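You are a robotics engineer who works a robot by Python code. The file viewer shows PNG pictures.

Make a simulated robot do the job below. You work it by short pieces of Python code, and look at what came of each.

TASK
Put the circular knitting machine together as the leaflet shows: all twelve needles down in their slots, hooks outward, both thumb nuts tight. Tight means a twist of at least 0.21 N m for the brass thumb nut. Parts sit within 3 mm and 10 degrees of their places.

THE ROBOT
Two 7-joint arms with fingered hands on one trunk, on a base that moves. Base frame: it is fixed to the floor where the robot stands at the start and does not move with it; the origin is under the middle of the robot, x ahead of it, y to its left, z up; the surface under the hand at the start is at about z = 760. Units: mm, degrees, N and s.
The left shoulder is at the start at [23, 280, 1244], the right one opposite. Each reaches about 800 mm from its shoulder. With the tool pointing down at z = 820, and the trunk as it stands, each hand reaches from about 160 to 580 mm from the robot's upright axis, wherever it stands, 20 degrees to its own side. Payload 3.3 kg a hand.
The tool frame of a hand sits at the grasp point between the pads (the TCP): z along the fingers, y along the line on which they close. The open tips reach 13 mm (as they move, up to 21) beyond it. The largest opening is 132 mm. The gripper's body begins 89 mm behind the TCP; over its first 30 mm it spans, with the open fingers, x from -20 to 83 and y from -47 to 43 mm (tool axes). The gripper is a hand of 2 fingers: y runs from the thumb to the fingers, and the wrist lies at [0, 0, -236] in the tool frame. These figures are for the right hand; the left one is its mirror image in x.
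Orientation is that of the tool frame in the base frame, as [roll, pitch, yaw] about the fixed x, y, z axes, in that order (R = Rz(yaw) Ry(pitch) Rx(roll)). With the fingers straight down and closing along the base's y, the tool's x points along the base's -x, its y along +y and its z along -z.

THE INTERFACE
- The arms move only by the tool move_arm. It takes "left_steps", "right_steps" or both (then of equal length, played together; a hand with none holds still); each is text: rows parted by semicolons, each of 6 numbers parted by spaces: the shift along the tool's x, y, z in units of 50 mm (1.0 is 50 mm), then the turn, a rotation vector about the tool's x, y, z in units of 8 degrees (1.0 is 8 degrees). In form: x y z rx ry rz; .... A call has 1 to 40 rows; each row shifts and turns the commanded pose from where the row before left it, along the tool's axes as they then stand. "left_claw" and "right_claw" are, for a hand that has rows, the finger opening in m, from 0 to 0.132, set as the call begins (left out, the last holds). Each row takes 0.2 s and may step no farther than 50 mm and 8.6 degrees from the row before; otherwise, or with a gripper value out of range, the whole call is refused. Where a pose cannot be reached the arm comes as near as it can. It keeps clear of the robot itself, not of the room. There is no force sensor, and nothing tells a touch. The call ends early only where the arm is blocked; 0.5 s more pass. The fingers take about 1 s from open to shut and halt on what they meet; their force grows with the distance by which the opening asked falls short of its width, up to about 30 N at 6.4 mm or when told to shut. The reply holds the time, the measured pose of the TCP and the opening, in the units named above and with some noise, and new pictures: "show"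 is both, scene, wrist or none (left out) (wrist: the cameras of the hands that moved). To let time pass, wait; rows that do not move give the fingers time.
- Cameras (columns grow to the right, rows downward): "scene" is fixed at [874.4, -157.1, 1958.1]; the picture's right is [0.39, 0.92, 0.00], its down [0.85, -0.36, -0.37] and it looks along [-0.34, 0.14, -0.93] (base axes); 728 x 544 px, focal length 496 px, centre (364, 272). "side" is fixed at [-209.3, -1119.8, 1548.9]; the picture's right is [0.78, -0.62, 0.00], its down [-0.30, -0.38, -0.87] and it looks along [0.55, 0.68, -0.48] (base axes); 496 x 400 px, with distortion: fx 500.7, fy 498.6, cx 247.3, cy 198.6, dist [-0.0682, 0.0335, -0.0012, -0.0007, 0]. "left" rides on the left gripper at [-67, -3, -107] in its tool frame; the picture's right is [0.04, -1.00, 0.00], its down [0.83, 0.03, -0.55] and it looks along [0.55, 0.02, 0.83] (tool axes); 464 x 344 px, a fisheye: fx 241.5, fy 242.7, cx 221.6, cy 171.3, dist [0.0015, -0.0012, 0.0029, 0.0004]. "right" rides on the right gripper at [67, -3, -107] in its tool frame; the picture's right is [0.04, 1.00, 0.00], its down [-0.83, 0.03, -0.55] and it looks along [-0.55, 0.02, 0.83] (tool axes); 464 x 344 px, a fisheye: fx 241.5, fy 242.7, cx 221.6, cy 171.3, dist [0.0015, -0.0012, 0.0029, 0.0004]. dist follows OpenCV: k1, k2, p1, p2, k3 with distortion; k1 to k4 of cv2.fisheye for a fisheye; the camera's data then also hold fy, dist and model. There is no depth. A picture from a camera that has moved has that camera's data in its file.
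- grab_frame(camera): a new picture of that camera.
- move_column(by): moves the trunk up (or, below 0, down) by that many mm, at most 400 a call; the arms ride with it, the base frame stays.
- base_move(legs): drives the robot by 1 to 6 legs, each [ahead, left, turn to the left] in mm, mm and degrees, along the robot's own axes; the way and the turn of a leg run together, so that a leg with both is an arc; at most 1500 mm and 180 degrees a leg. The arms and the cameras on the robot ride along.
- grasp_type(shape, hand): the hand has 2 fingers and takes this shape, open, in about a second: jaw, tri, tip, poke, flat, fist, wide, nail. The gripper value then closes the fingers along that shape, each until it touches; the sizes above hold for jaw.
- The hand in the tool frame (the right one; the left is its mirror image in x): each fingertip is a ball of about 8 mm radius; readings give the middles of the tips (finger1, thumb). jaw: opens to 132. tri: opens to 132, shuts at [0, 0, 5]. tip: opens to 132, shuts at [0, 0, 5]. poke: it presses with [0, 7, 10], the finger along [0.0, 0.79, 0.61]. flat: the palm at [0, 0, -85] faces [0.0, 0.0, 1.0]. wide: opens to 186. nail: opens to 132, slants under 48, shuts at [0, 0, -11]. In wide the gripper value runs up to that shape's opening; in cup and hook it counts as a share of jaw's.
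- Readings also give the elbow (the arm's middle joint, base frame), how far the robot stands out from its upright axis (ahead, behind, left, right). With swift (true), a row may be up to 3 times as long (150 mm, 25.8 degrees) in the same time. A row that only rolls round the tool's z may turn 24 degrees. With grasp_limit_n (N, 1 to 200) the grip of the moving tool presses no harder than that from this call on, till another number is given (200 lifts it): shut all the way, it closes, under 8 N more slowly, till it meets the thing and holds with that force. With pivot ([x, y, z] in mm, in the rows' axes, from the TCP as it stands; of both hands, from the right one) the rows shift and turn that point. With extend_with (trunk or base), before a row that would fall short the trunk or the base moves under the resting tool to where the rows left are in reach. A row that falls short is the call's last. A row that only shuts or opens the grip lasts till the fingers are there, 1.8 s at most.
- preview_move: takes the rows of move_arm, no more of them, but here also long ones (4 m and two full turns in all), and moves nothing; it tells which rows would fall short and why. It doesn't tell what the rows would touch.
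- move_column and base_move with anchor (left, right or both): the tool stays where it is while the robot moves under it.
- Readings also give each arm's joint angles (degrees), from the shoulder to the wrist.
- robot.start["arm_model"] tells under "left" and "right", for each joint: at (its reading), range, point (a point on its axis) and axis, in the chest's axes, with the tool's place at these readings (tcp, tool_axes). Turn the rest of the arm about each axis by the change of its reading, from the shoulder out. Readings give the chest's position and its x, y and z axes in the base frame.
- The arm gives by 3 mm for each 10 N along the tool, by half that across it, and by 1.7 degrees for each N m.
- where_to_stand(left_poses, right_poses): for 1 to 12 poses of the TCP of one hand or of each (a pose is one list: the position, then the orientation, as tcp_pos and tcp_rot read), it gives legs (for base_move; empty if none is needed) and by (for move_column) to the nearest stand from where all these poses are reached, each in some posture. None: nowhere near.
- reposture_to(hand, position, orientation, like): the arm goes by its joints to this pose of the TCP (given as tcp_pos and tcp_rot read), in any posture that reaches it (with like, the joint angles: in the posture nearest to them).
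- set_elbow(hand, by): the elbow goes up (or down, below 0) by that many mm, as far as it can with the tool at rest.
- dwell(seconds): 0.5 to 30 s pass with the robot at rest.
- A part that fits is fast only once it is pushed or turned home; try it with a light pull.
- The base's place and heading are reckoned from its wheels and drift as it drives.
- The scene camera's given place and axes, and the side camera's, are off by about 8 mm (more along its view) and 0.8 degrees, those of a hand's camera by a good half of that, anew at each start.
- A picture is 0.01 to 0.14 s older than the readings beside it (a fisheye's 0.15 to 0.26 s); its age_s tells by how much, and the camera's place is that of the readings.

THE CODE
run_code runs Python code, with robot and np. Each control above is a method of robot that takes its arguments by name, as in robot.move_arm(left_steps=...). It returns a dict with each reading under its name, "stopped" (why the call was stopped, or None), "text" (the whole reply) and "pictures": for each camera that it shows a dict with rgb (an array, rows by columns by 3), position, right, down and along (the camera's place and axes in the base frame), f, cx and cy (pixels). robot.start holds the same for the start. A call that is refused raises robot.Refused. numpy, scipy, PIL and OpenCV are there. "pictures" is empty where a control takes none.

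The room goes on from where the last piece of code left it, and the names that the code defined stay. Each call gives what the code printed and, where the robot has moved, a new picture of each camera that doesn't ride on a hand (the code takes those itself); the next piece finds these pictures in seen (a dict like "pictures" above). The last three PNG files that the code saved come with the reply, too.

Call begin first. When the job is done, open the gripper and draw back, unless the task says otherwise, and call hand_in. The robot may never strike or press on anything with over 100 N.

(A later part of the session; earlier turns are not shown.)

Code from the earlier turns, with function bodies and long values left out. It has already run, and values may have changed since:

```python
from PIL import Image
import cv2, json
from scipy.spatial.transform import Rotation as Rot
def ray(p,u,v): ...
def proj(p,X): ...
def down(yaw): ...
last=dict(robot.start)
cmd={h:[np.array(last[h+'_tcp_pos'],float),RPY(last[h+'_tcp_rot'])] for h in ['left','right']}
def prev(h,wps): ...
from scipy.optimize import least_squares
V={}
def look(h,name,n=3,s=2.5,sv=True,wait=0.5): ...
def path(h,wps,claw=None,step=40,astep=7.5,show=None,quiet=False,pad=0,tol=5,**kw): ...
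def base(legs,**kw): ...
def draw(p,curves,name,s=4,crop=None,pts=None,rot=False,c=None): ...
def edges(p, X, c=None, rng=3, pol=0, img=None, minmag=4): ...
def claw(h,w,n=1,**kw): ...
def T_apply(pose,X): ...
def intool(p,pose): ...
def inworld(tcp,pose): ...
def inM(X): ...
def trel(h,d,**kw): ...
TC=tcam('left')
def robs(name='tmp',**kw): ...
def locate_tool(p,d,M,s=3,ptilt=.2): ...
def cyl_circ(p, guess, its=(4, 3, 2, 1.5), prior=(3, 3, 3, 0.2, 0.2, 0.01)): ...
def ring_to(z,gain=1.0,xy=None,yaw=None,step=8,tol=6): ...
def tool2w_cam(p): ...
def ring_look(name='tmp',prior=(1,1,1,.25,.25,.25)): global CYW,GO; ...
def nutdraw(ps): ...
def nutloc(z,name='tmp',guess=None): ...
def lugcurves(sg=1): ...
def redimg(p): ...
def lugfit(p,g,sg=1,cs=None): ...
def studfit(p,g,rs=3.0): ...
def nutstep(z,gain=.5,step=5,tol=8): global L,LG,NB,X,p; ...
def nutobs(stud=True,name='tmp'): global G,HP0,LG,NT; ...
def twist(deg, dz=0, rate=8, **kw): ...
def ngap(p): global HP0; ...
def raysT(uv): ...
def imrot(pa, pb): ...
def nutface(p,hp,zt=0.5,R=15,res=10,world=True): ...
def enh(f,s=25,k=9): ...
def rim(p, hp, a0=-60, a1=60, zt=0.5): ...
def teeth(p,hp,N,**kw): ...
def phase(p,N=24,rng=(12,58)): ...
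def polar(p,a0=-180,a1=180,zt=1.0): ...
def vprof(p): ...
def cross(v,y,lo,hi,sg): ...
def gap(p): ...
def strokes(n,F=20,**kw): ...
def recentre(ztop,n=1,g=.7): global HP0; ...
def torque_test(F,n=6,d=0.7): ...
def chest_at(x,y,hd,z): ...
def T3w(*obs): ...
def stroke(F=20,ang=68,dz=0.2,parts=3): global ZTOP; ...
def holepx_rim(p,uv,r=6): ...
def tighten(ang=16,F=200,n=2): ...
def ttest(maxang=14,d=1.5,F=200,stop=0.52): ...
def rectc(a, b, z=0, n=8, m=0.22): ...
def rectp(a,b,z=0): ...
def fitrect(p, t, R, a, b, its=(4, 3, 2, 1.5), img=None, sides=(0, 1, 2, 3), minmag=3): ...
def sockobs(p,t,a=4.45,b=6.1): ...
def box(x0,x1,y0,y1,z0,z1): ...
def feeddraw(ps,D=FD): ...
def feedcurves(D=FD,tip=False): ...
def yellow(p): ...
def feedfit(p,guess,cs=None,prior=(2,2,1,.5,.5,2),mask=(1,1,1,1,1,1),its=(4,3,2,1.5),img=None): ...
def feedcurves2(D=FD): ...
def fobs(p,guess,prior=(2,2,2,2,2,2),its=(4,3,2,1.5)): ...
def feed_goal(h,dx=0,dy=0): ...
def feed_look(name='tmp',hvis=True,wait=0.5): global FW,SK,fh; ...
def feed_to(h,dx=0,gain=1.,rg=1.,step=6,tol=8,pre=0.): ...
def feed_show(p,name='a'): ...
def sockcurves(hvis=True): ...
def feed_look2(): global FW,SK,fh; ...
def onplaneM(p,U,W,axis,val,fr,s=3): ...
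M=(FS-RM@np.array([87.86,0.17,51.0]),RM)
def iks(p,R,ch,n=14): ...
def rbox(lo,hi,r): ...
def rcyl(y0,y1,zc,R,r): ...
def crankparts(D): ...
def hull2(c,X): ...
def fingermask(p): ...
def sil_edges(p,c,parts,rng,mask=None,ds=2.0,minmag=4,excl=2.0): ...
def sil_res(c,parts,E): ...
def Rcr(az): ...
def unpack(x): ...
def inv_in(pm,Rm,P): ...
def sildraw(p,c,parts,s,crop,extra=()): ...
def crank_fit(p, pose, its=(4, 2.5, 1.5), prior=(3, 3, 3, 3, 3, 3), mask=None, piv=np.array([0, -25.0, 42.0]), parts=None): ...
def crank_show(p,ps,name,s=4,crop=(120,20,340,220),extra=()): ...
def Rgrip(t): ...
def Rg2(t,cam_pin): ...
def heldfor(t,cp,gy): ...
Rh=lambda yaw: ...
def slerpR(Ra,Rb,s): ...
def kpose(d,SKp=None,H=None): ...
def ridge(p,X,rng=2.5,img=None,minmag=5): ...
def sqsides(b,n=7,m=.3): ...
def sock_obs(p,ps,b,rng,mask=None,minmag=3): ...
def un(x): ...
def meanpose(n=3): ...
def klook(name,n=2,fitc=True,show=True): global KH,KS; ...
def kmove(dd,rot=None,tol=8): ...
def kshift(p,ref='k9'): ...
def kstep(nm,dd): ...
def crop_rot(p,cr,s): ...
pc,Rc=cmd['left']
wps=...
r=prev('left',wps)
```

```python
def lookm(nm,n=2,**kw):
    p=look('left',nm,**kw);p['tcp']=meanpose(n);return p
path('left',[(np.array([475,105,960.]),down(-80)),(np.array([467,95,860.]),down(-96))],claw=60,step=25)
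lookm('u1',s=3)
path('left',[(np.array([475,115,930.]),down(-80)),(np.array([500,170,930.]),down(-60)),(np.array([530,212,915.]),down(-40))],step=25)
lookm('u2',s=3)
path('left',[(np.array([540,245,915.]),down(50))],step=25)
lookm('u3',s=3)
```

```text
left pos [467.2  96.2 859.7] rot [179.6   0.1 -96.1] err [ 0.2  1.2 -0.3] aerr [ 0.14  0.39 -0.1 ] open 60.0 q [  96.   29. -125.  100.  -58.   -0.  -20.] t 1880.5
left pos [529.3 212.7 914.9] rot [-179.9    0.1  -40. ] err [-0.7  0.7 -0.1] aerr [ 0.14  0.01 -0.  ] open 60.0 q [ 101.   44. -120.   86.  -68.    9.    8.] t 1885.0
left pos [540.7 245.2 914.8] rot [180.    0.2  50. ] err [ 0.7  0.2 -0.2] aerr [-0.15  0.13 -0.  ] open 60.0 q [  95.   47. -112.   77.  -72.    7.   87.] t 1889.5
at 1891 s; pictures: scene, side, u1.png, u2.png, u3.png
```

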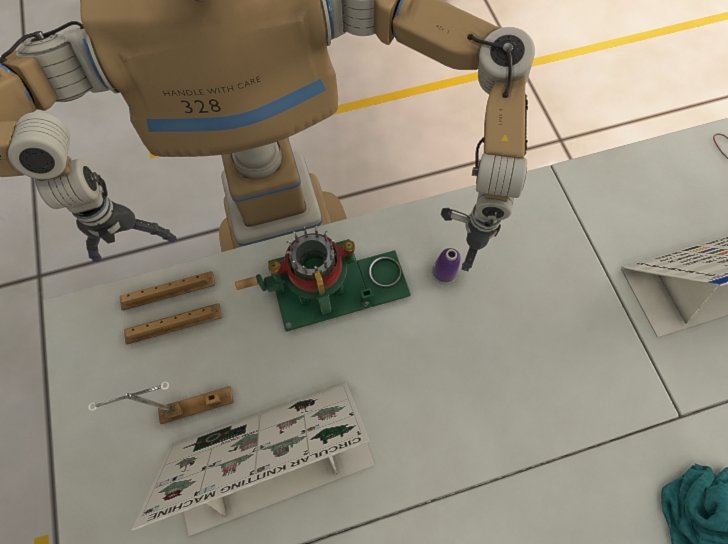

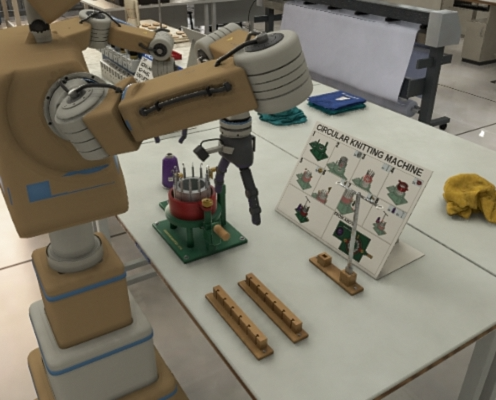

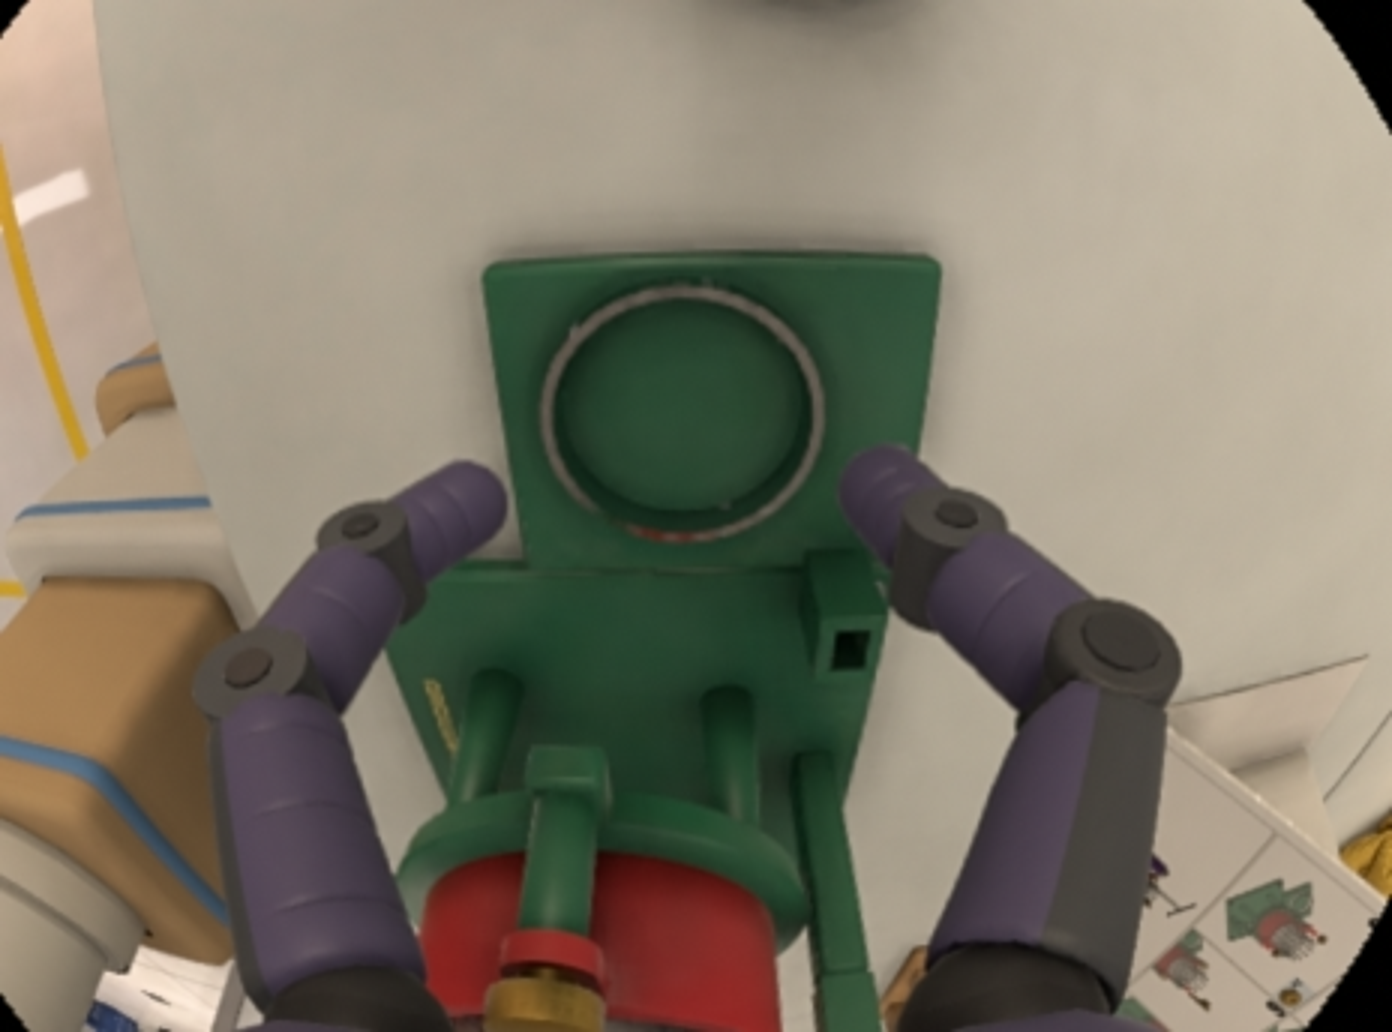

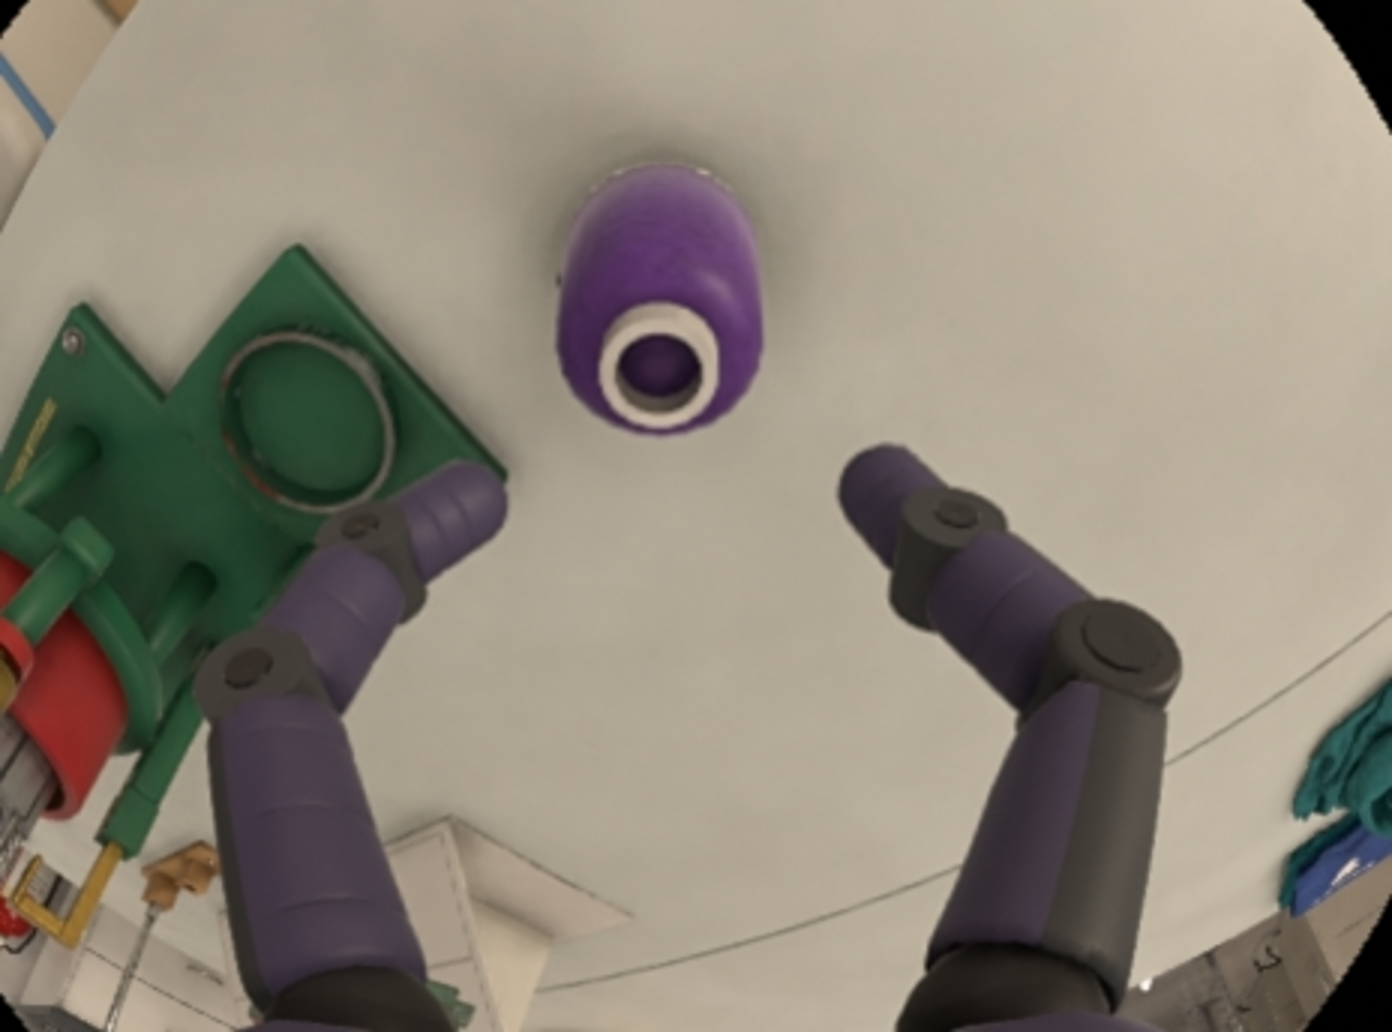

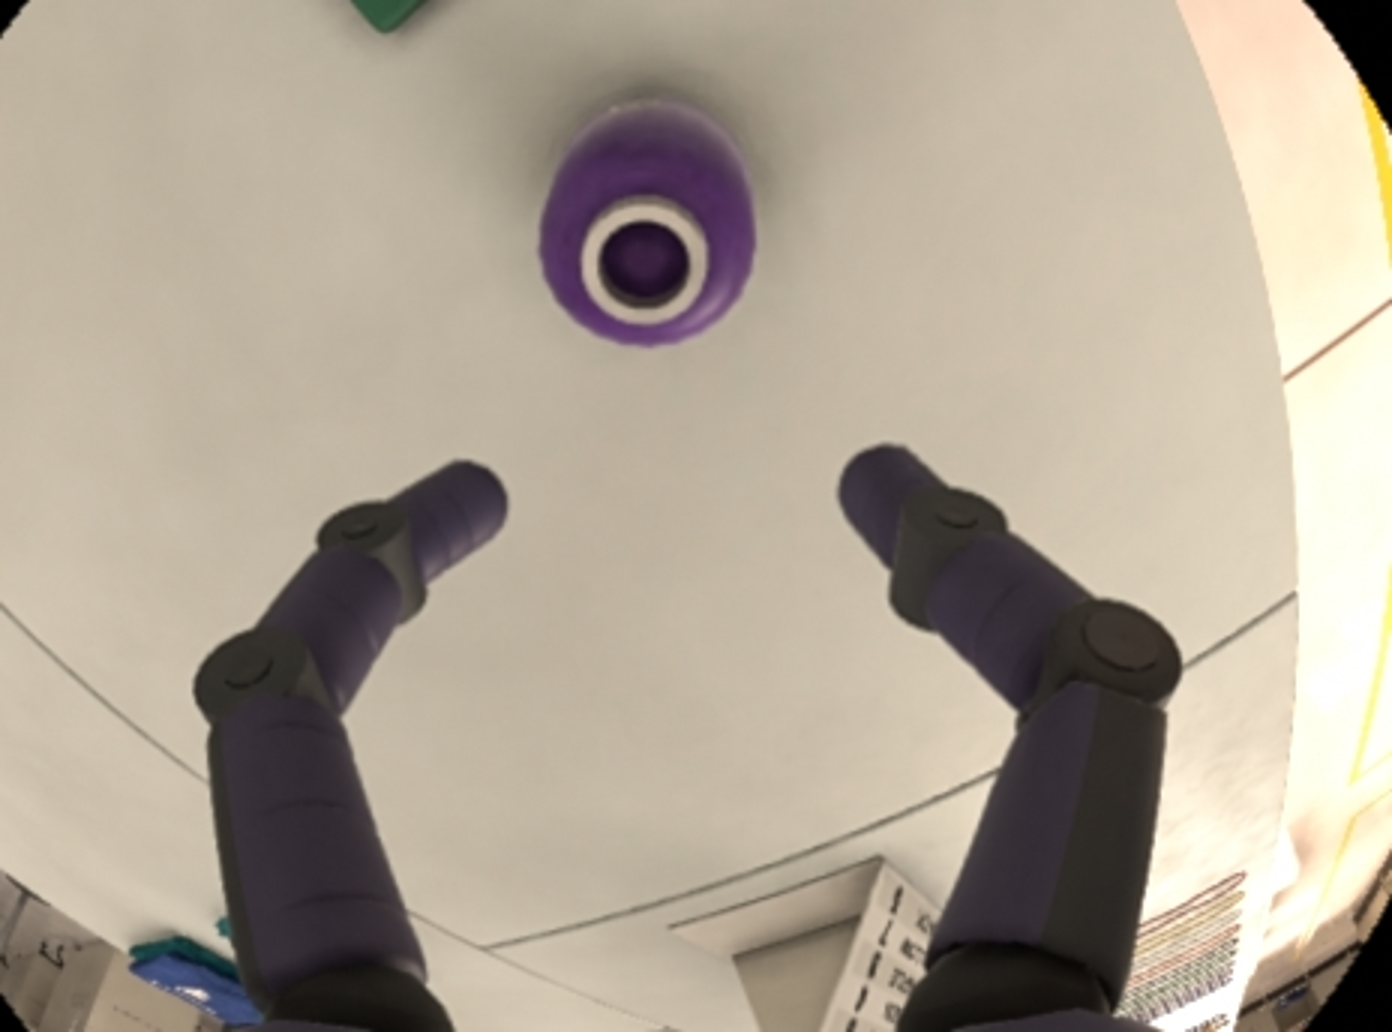

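```python
Xt=T3w(('u2',659,366),('u3',644,262),('u0',841,238))
e=np.array([np.cos(np.radians(50)),np.sin(np.radians(50)),0]);c2=np.r_[Xt[:2],0]
path('left',[(c2-78*e+[0,0,920],down(50)),(c2-78*e+[0,0,815],down(50))],claw=90,step=25)
lookm('u4',s=3)
```

```text
[522.  217.2 870.4] [[-0.2, -0.4], [0.1, -0.1], [0.2, 0.3]]
left pos [470.1 159.9 813.1] rot [-179.7    0.1   49.8] err [-1.74  2.47 -1.9 ] aerr [ 0.12  0.29 -0.2 ] open 88.2 q [  86.   40. -118.   94.  -59.   -6.  110.] t 1893.3
at 1895 s; pictures: scene, side, u4.png
```

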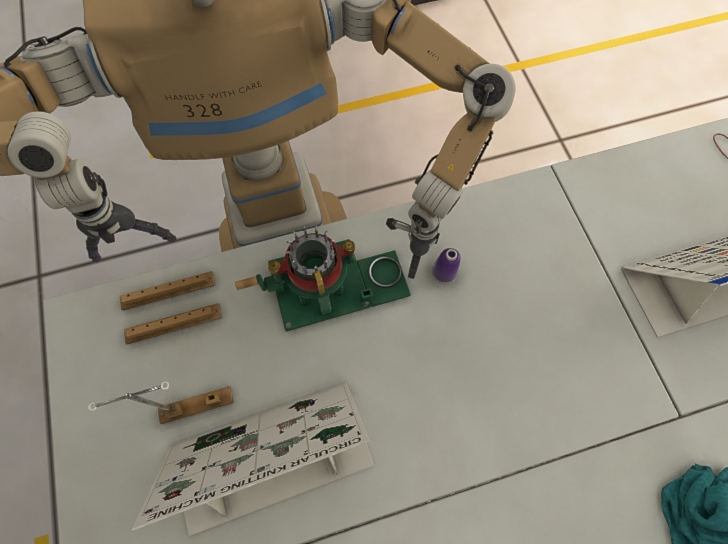

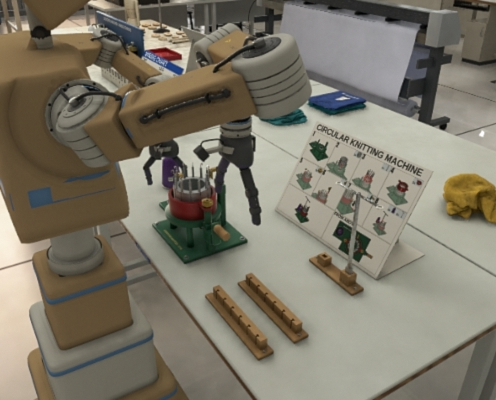

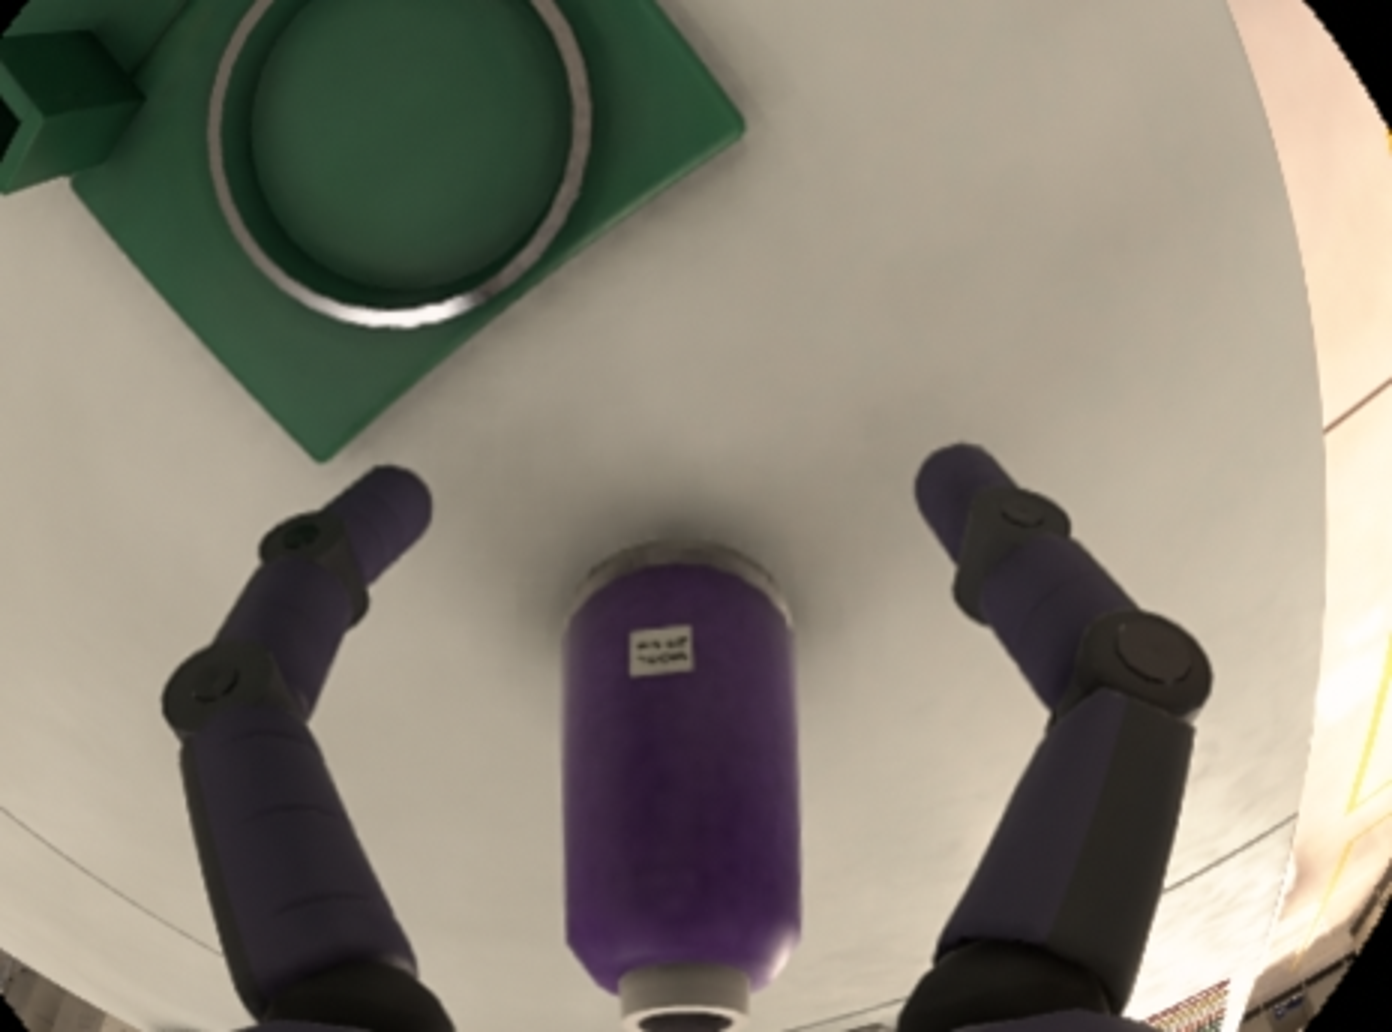

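```python
ang=np.radians(np.arange(0,360,5));ring=lambda R,z:np.c_[R*np.cos(ang),R*np.sin(ang),np.full(len(ang),z)]
def coneparts(D): return [np.vstack([ring(D['Rf'],0),ring(D['Rf'],D['hf'])]),np.vstack([ring(D['R1'],D['hf']),ring(D['R2'],D['z2']),ring(D['R3'],D['z3'])]),np.vstack([ring(D['Rt'],D['z3']-2),ring(D['Rt'],D['H'])])]
CD0=dict(Rf=32,hf=5,R1=31,R2=23,z2=90,R3=16,z3=101,Rt=13,H=111);ck=list(CD0)
vs=['u0','u2','u3','u4'];CP0=np.array([Xt[0],Xt[1],759.])
def un(x):
    D=dict(zip(ck,np.array([CD0[k] for k in ck])+x[:9]));P=(CP0+np.r_[x[9:11],0],np.eye(3));out=[]
    for i,k in enumerate(vs):
        e=x[11+6*i:17+6*i];pm,Rm=V[k]['tcp'];out.append(inv_in(pm+e[:3],Rot.from_rotvec(np.radians(e[3:])).as_matrix()@Rm,P))
    return D,P,out
def cone_edges(p,ps,D,rng):
    pr=[T_apply(ps,X) for X in coneparts(D)]
    E=[e for e in sil_edges(p,TC,pr[:2],rng,None,excl=1.5)]
    Ht=hull2(TC,pr[2]).astype(np.float32)
    E=[e for e in E if cv2.pointPolygonTest(Ht,(float(e[1][0]),float(e[1][1])),True)<-2.5]
    E+=[(2,q,n) for k,q,n in sil_edges(p,TC,pr[2:],rng,None)]
    return E
x=np.zeros(11+6*len(vs))
for rg in (6,4,2.5,1.5):
    D,P,Ps=un(x);Es=[cone_edges(V[k],ps,D,rg) for k,ps in zip(vs,Ps)]
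    def f(x):
        D,P,Ps=un(x);pr=coneparts(D)
        return np.concatenate([sil_res(TC,[T_apply(ps,X) for X in pr],E) for ps,E in zip(Ps,Es)]+[x[:9]/4*.3,x[11:]/np.tile([.6,.6,.6,.15,.15,.15],len(vs))*.6])
    s=least_squares(f,x,loss='cauchy',f_scale=.4);x=s.x
D,P,Ps=un(x);print({k:round(float(v),1) for k,v in D.items()},P[0],np.median(np.abs(s.fun)),x[11:].reshape(-1,6).round(2));CD=D;CPw=P;CPR=coneparts(CD)
Image.fromarray(np.hstack([sildraw(V['u2'],TC,[T_apply(Ps[1],X) for X in CPR],5,(165,20,275,190)),sildraw(V['u3'],TC,[T_apply(Ps[2],X) for X in CPR],5,(160,0,270,170)),sildraw(V['u4'],TC,[T_apply(Ps[3],X) for X in CPR],5,(170,174,280,344))])).save('o.png')
# label direction
o,dv=ray(tool2w_cam(V['u4']),661/3,651/3);ts=np.arange(50,250,.05);X=o+ts[:,None]*dv-CPw[0];rr=np.hypot(X[:,0],X[:,1])-np.interp(X[:,2],[CD['hf'],CD['z2']],[CD['R1'],CD['R2']]);j=np.argmax(rr<0);LAB=np.degrees(np.arctan2(X[j,1],X[j,0]));print('label',X[j],LAB)
# cup
vs2=['u0','u1','u2','u4'];U0=T_apply(M,np.array([[35,170,-71.]]))[0];print(U0)
def cupcurves(x): return [ring(x[3],0),ring(x[4],0)]
x=np.r_[0,0,0,35.,38.,np.zeros(6*len(vs2))]
def un2(x):
    P=(U0+x[:3],np.eye(3));out=[]
    for i,k in enumerate(vs2):
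        e=x[5+6*i:11+6*i];pm,Rm=V[k]['tcp'];out.append(inv_in(pm+e[:3],Rot.from_rotvec(np.radians(e[3:])).as_matrix()@Rm,P))
    return P,out
for rg in (7,4,2):
    P,Ps=un2(x);Os=[]
    for k,ps in zip(vs2,Ps):
        g=cv2.GaussianBlur(V[k]['rgb'][...,0].astype(float),(0,0),1.);U=ring(1,0);O=[]
        ok=proj(TC,T_apply(ps,U*36.5));ok=(ok.min(1)>9)
        for i,q,n in ridge(V[k],T_apply(ps,U*(x[3]+x[4])/2),rg,g,3):
            if ok[i]: O.append((U[i],q,n))
        Os.append([np.array(a) for a in zip(*O)])
    def f(x):
        P,Ps=un2(x)
        return np.concatenate([((proj(TC,T_apply(ps,O[0]*(x[3]+x[4])/2))-O[1])*O[2]).sum(1) for ps,O in zip(Ps,Os)]+[[x[4]-x[3]-3],x[5:]/np.tile([.6,.6,.6,.15,.15,.15],len(vs2))*.6])
    s=least_squares(f,x,loss='cauchy',f_scale=.4);x=s.x
P,Ps=un2(x);print('cup',P[0],x[3:5],np.median(np.abs(s.fun)),x[5:].reshape(-1,6).round(2));UP=P;UR=x[3:5].copy()
Image.fromarray(np.hstack([draw(V[k],[T_apply(ps,ring(UR[0],0)),T_apply(ps,ring(UR[1],0)),T_apply(ps,ring(UR[0],-12))],None,s=6,crop=cr,c=TC) for k,ps,cr in [('u1',Ps[1],(165,75,290,195)),('u4',Ps[3],(55,0,210,120))]])).save('o2.png')
```

```text
{'Rf': 33.1, 'hf': 5.4, 'R1': 32.7, 'R2': 24.4, 'z2': 96.9, 'R3': 16.0, 'z3': 95.5, 'Rt': 9.1, 'H': 116.6} [521.83 217.02 759.  ] 0.1217271916384206 [[ 2.    0.04 -0.   -0.01 -0.01 -0.  ]
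 [-0.31 -0.01  0.15  0.    0.03  0.  ]
 [ 0.04  0.18 -0.12  0.02 -0.04 -0.  ]
 [ 2.03 -0.68 -1.34  0.04  0.06 -0.02]]
label [-18.1  -23.39  39.92] -127.73941539834557
[465.9   76.86 778.3 ]
cup [467.29  74.23 781.09] [36.9 39.9] 0.05261614609322948 [[ 0.09  0.03 -0.15  0.33 -0.34  0.01]
 [ 0.   -0.07 -0.22  0.01 -0.01  0.  ]
 [-0.07  0.23  0.14  0.01  0.01 -0.42]
 [-0.02 -0.15  0.66 -0.04  0.   -0.  ]]
at 1895 s; pictures: o.png, o2.png
```

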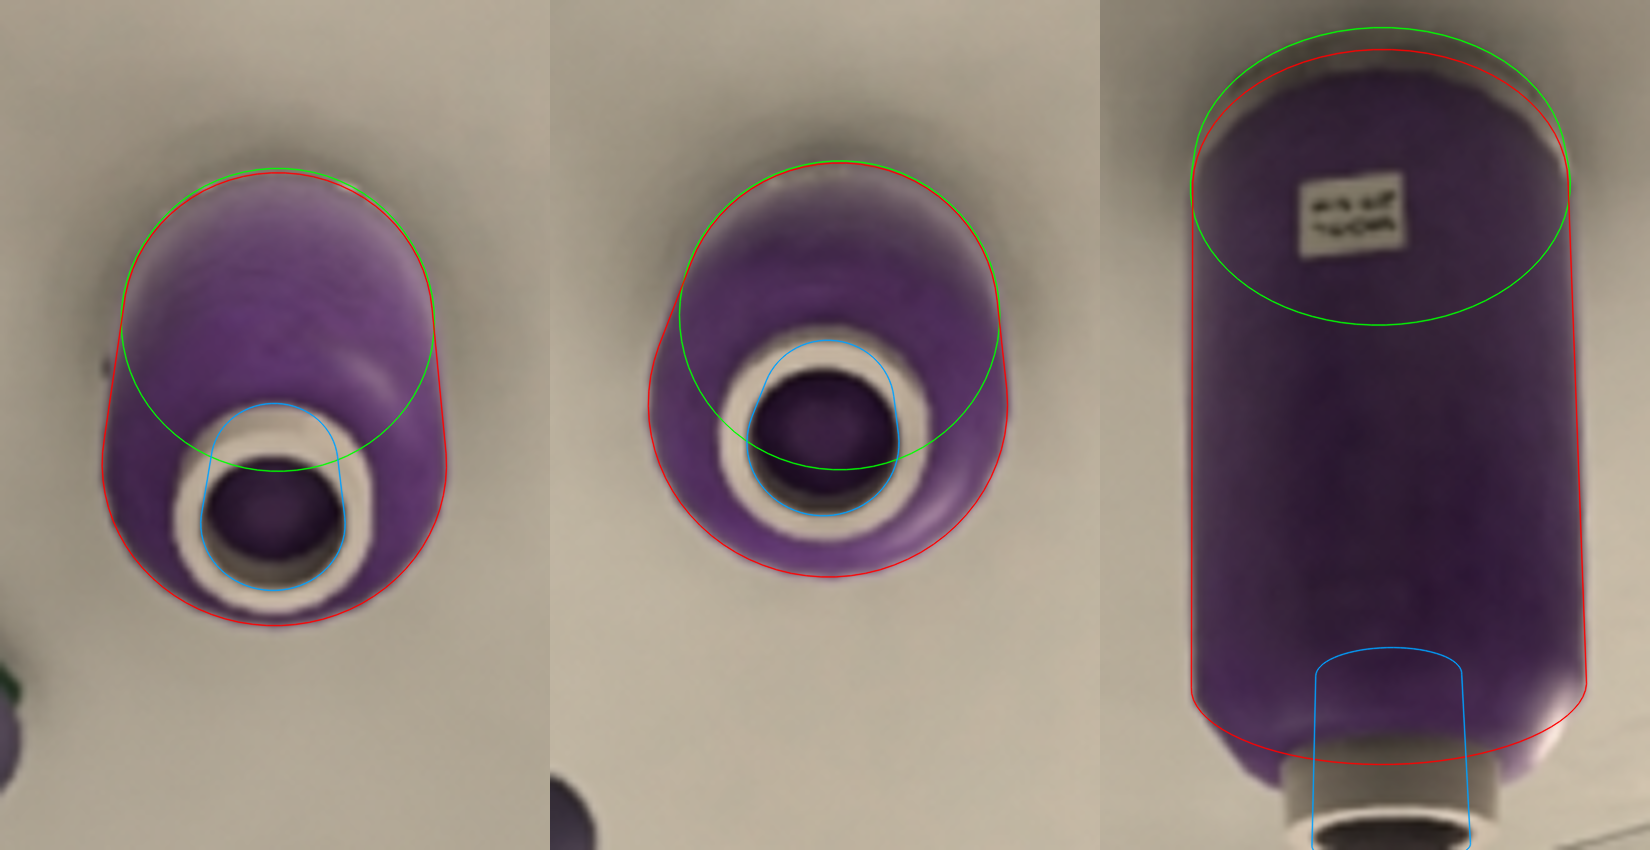

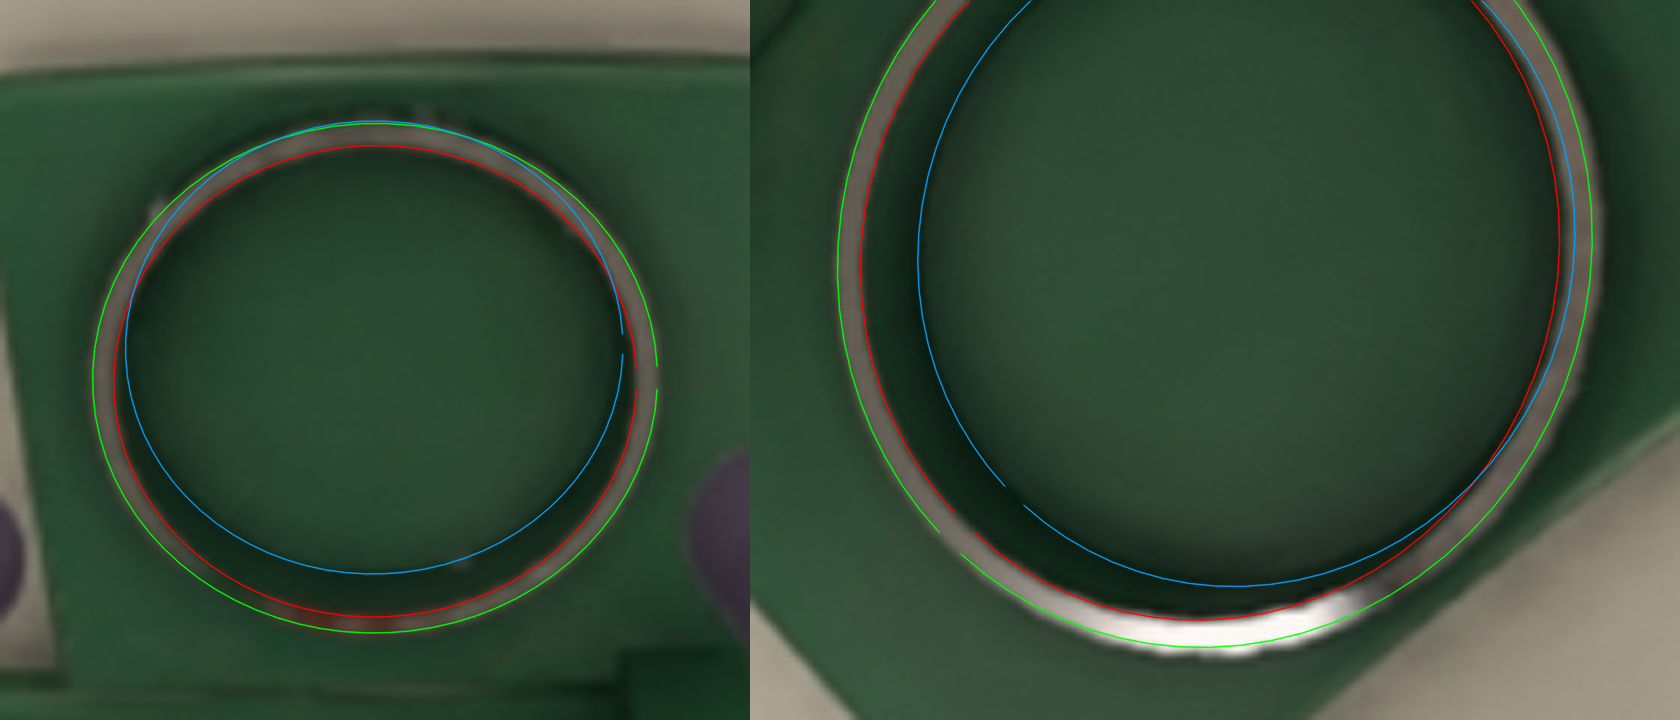

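```python
CD.update(Rt=13.,z3=103.,R3=16.,H=113.,z2=94.,Ri=9.);CD0=dict(CD);ck=list(CD0)
def cone_obs(p,ps,D,rng,mask=None):
    pr=[T_apply(ps,X) for X in coneparts(D)];a=p['rgb'].astype(float)
    # yarn outline only, and the rims of the tube's top
    Ht=hull2(TC,pr[2]).astype(np.float32)
    E=[(1,q,n) for k,q,n in sil_edges(p,TC,pr[1:2],rng,mask) if cv2.pointPolygonTest(Ht,(float(q[0]),float(q[1])),True)<-2.5]
    Hf=hull2(TC,T_apply(ps,ring(D['R1']+1,D['hf']+3))).astype(np.float32)
    E=[e for e in E if cv2.pointPolygonTest(Hf,(float(e[1][0]),float(e[1][1])),True)<-2]
    U=ring(1,0);O=[]
    for i,q,n,w in edges(p,T_apply(ps,ring(D['Ri'],D['H'])),c=TC,rng=min(rng,2.5),pol=0,img=a[...,1],minmag=8): O.append((U[i],q,n))
    E+=[(2,q,n) for k,q,n in sil_edges(p,TC,pr[2:],min(rng,2.5),mask)]
    return E,[np.array(t) for t in zip(*O)]
def cone_res(ps,D,ob):
    E,O=ob;r=sil_res(TC,[T_apply(ps,X) for X in coneparts(D)],E)
    if len(O): r=np.r_[r,((proj(TC,T_apply(ps,O[0]*D['Ri']+[0,0,D['H']]))-O[1])*O[2]).sum(1)]
    return r
vs=['u0','u2','u3','u4'];CP0=CPw[0].copy()
def un(x):
    D=dict(zip(ck,np.array([CD0[k] for k in ck])+x[:10]));P=(CP0+np.r_[x[10:12],0],np.eye(3));out=[]
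    for i,k in enumerate(vs):
        e=x[12+6*i:18+6*i];pm,Rm=V[k]['tcp'];out.append(inv_in(pm+e[:3],Rot.from_rotvec(np.radians(e[3:])).as_matrix()@Rm,P))
    return D,P,out
x=np.zeros(12+6*len(vs))
for rg in (4,2.5,1.5):
    D,P,Ps=un(x);Es=[cone_obs(V[k],ps,D,rg) for k,ps in zip(vs,Ps)]
    def f(x):
        D,P,Ps=un(x)
        return np.concatenate([cone_res(ps,D,E) for ps,E in zip(Ps,Es)]+[x[:10]/2*.3,x[12:]/np.tile([.6,.6,.6,.15,.15,.15],len(vs))*.6])
    s=least_squares(f,x,loss='soft_l1',f_scale=.4);x=s.x
D,P,Ps=un(x);print({k:round(float(v),1) for k,v in D.items()},P[0],np.median(np.abs(s.fun)),x[12:].reshape(-1,6).round(2));CD=D;CPw=P;CPR=coneparts(CD)
Image.fromarray(np.hstack([sildraw(V['u2'],TC,[T_apply(Ps[1],X) for X in CPR],5,(165,20,275,190)),sildraw(V['u3'],TC,[T_apply(Ps[2],X) for X in CPR],5,(160,0,270,170)),sildraw(V['u4'],TC,[T_apply(Ps[3],X) for X in CPR],5,(170,174,280,344))])).save('o.png')
def cone_fit(p,pose,its=(4,2.5,1.5),prior=(2,2,2,2,2),piv=np.array([0,0,78.])):
    m=None
    def mk(x):
        R=pose[1]@Rot.from_rotvec(np.radians(np.r_[x[3:],0])).as_matrix();return pose[0]+pose[1]@(piv+x[:3])-R@piv,R
    x=np.zeros(5)
    for rg in its:
        ob=cone_obs(p,mk(x),CD,rg,m)
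        s=least_squares(lambda x:np.r_[cone_res(mk(x),CD,ob),x/np.array(prior)*.5],x,loss='cauchy',f_scale=.4);x=s.x
    return mk(x),x,float(np.median(np.abs(s.fun))),len(s.fun)
yp=-37.7;pc,Rc=cmd['left']
path('left',[(np.r_[pc[:2],915],Rc),(CPw[0]+[0,0,156],down(10)),(CPw[0]+[0,0,150],down(yp))],claw=84,step=25)
path('left',[(CPw[0]+[0,0,110],down(yp))],step=15)
p=lookm('u5',sv=False)
ps,x,r,n=cone_fit(p,intool(p,CPw),prior=(2,2,1,.3,.3));print(x.round(2),r,n,T_apply(ps,np.array([[0,0,78.]])))
Image.fromarray(sildraw(p,TC,[T_apply(ps,X) for X in CPR],3,(0,0,464,344))).save('u5.png')
```

```text
{'Rf': 33.1, 'hf': 4.7, 'R1': 33.8, 'R2': 24.5, 'z2': 95.8, 'R3': 17.7, 'z3': 107.4, 'Rt': 12.7, 'H': 115.1, 'Ri': 9.2} [521.67 217.1  759.  ] 0.13088223734295212 [[ 1.05  0.03  0.19 -0.   -0.12 -0.02]
 [-0.72  0.2  -0.29  0.01 -0.05  0.  ]
 [-0.15  0.21 -0.49  0.01 -0.   -0.01]
 [ 0.13 -1.63  0.35  0.02 -3.38 -0.03]]
left pos [521.6 218.4 907.5] rot [-180.     0.1  -37.8] err [-0.07  1.3  -1.5 ] aerr [ 0.06  0.08 -0.1 ] open 82.0 q [ 103.   44. -125.   88.  -64.    9.   12.] t 1898.8
left pos [521.4 218.1 868.3] rot [180.    0.2 -37.7] err [-0.27  1.   -0.7 ] aerr [0.12 0.16 0.  ] open 82.0 q [  97.   43. -125.   84.  -60.    7.   11.] t 1899.7
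[-1.03  0.63  1.55 -0.01 -0.  ] 0.15798632095840393 213 [[-0.44  0.71 30.15]]
at 1901 s; pictures: scene, side, o.png, u5.png
```

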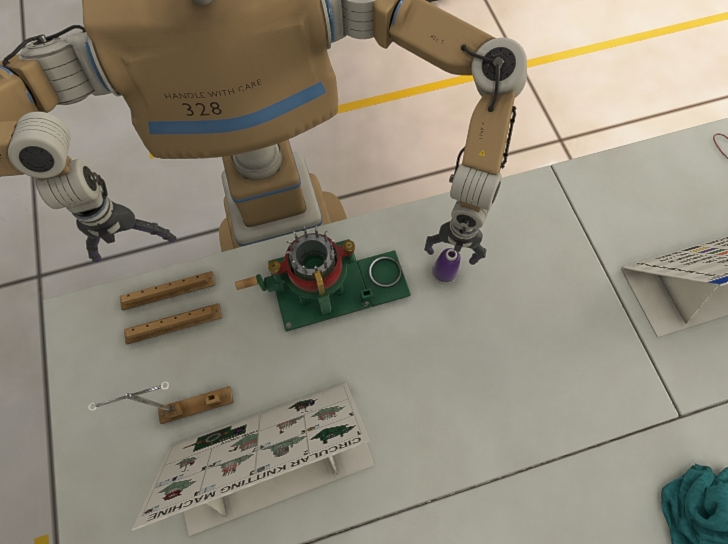

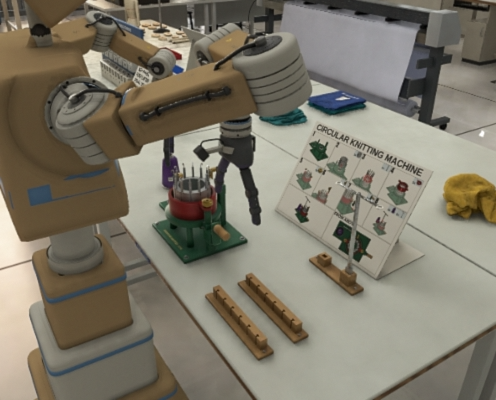

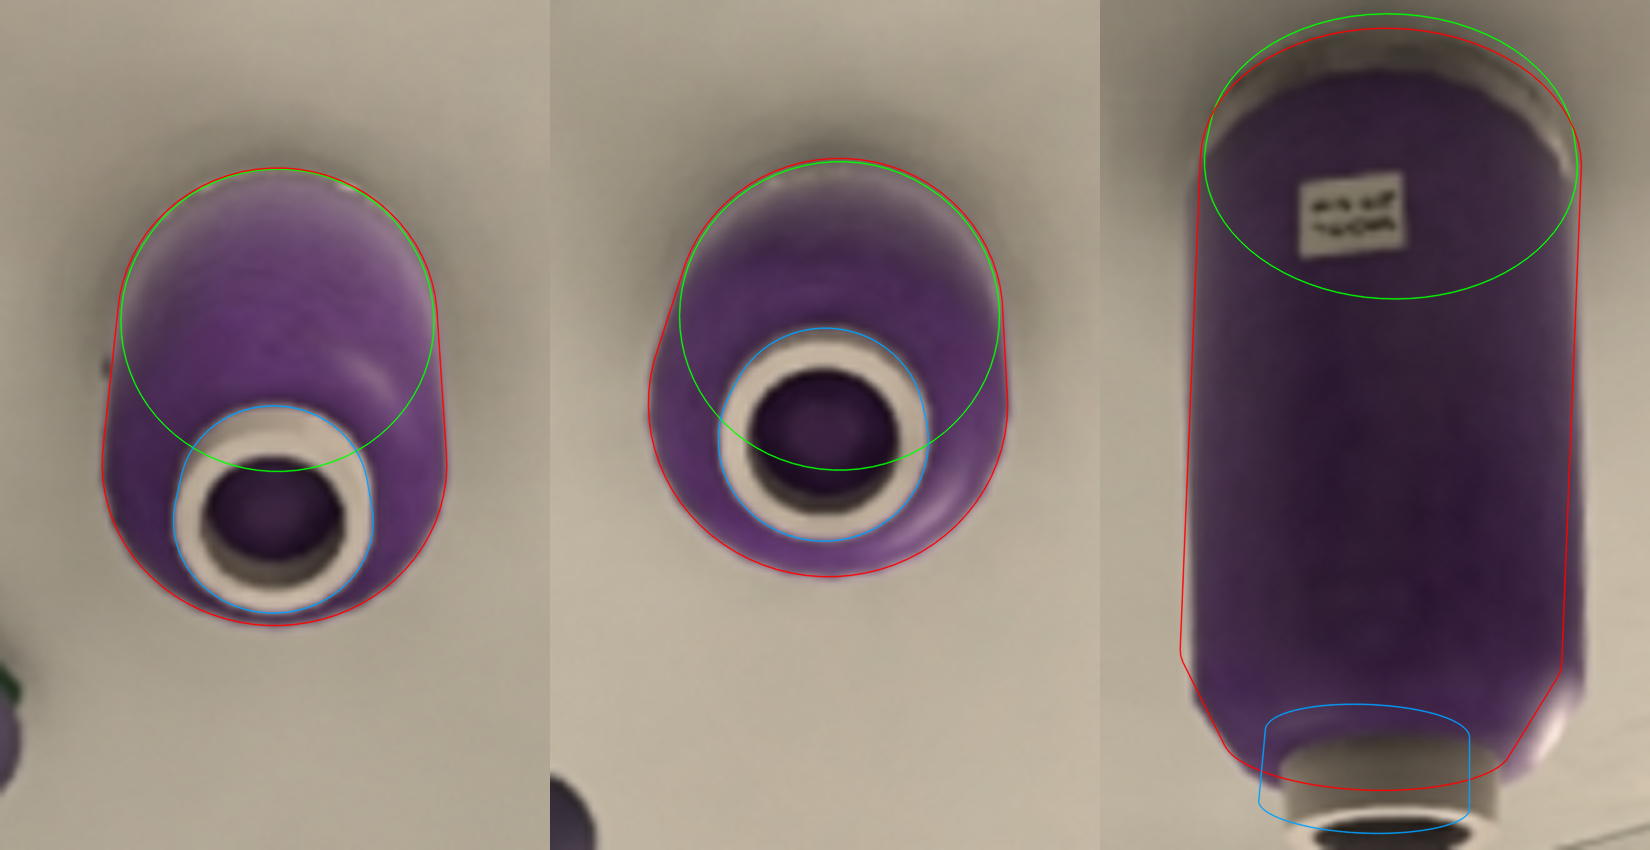

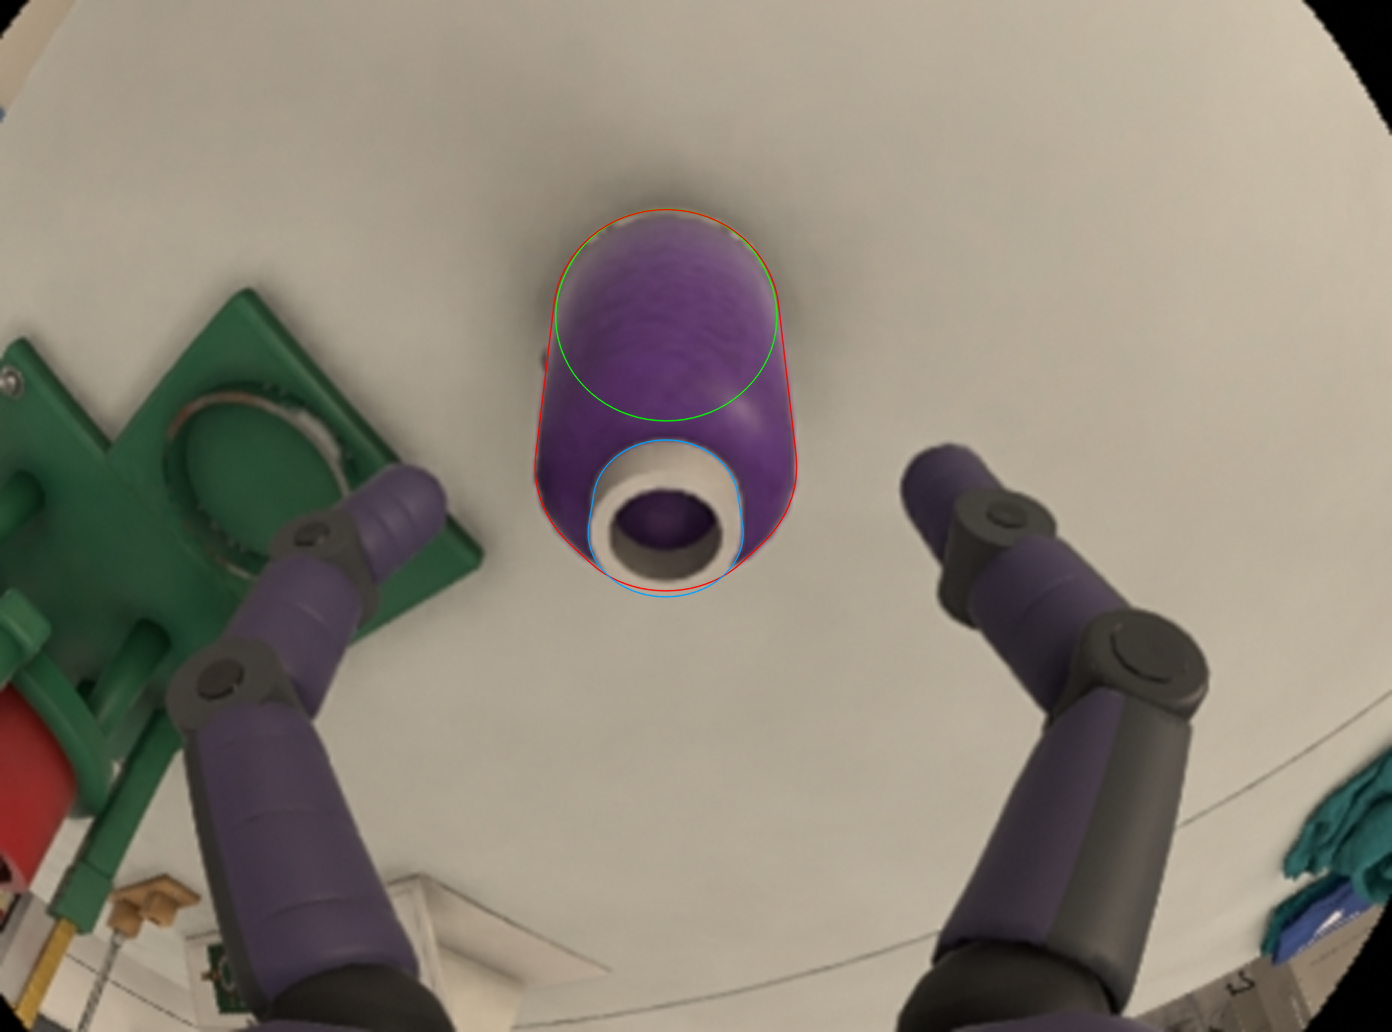

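```python
g=T_apply(ps,np.array([[0,0,78.]]))[0]
trel('left',[g[0]*.6,g[1]*.6,g[2]-4.5],step=10,claw=72)
p=lookm('u6',sv=False)
ps,x,r,n=cone_fit(p,intool(p,CPw),prior=(2,2,1,.3,.3));g=T_apply(ps,np.array([[0,0,78.]]))[0];print(x.round(2),r,n,g,inworld(p['tcp'],ps)[0])
Image.fromarray(sildraw(p,TC,[T_apply(ps,X) for X in CPR],4,(110,40,340,280))).save('u6.png')
if np.hypot(g[0],g[1])>0.8: trel('left',[g[0]*.7,g[1]*.7,0])
claw('left',59,2)
claw('left',0,1,grasp_limit_n=5)
claw('left',0,2,grasp_limit_n=200)
p=lookm('u7',sv=False)
ps,x,r,n=cone_fit(p,intool(p,CPw),prior=(2,2,1,.5,.5));g=T_apply(ps,np.array([[0,0,78.]]))[0];print(x.round(2),r,n,g,inworld(p['tcp'],ps)[0],ps[0]);CH=ps
Image.fromarray(sildraw(p,TC,[T_apply(ps,X) for X in CPR],4,(110,40,340,280))).save('u7.png')
```

```text
left pos [520.9 218.  842.8] rot [180.    0.1 -37.6] err [-0.3   1.08 -0.55] aerr [0.06 0.08 0.1 ] open 68.6 q [  92.   42. -125.   81.  -56.    6.   10.] t 1902.3
[-1.42  0.91  2.15  0.44  0.49] 0.23810338973635073 264 [-0.46  0.34  3.86] [519.59 218.62 761.15]
open 58.6 [[0.2, 36.2, 4.7], [0.6, -36.6, 5.0]]  
open 47.7 [[0.4, 32.2, 5.5], [0.6, -31.2, 3.3]]  
open 45.2 [[0.3, 31.1, 5.1], [-0.4, -29.8, 3.6]]  
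[-1.56  0.87  2.49  0.86  0.31] 0.23748571960874187 259 [-0.52  0.44  3.31] [519.69 219.15 761.5 ] [-1.44 -0.23 81.3 ]
at 1908 s; pictures: scene, side, u6.png, u7.png
```

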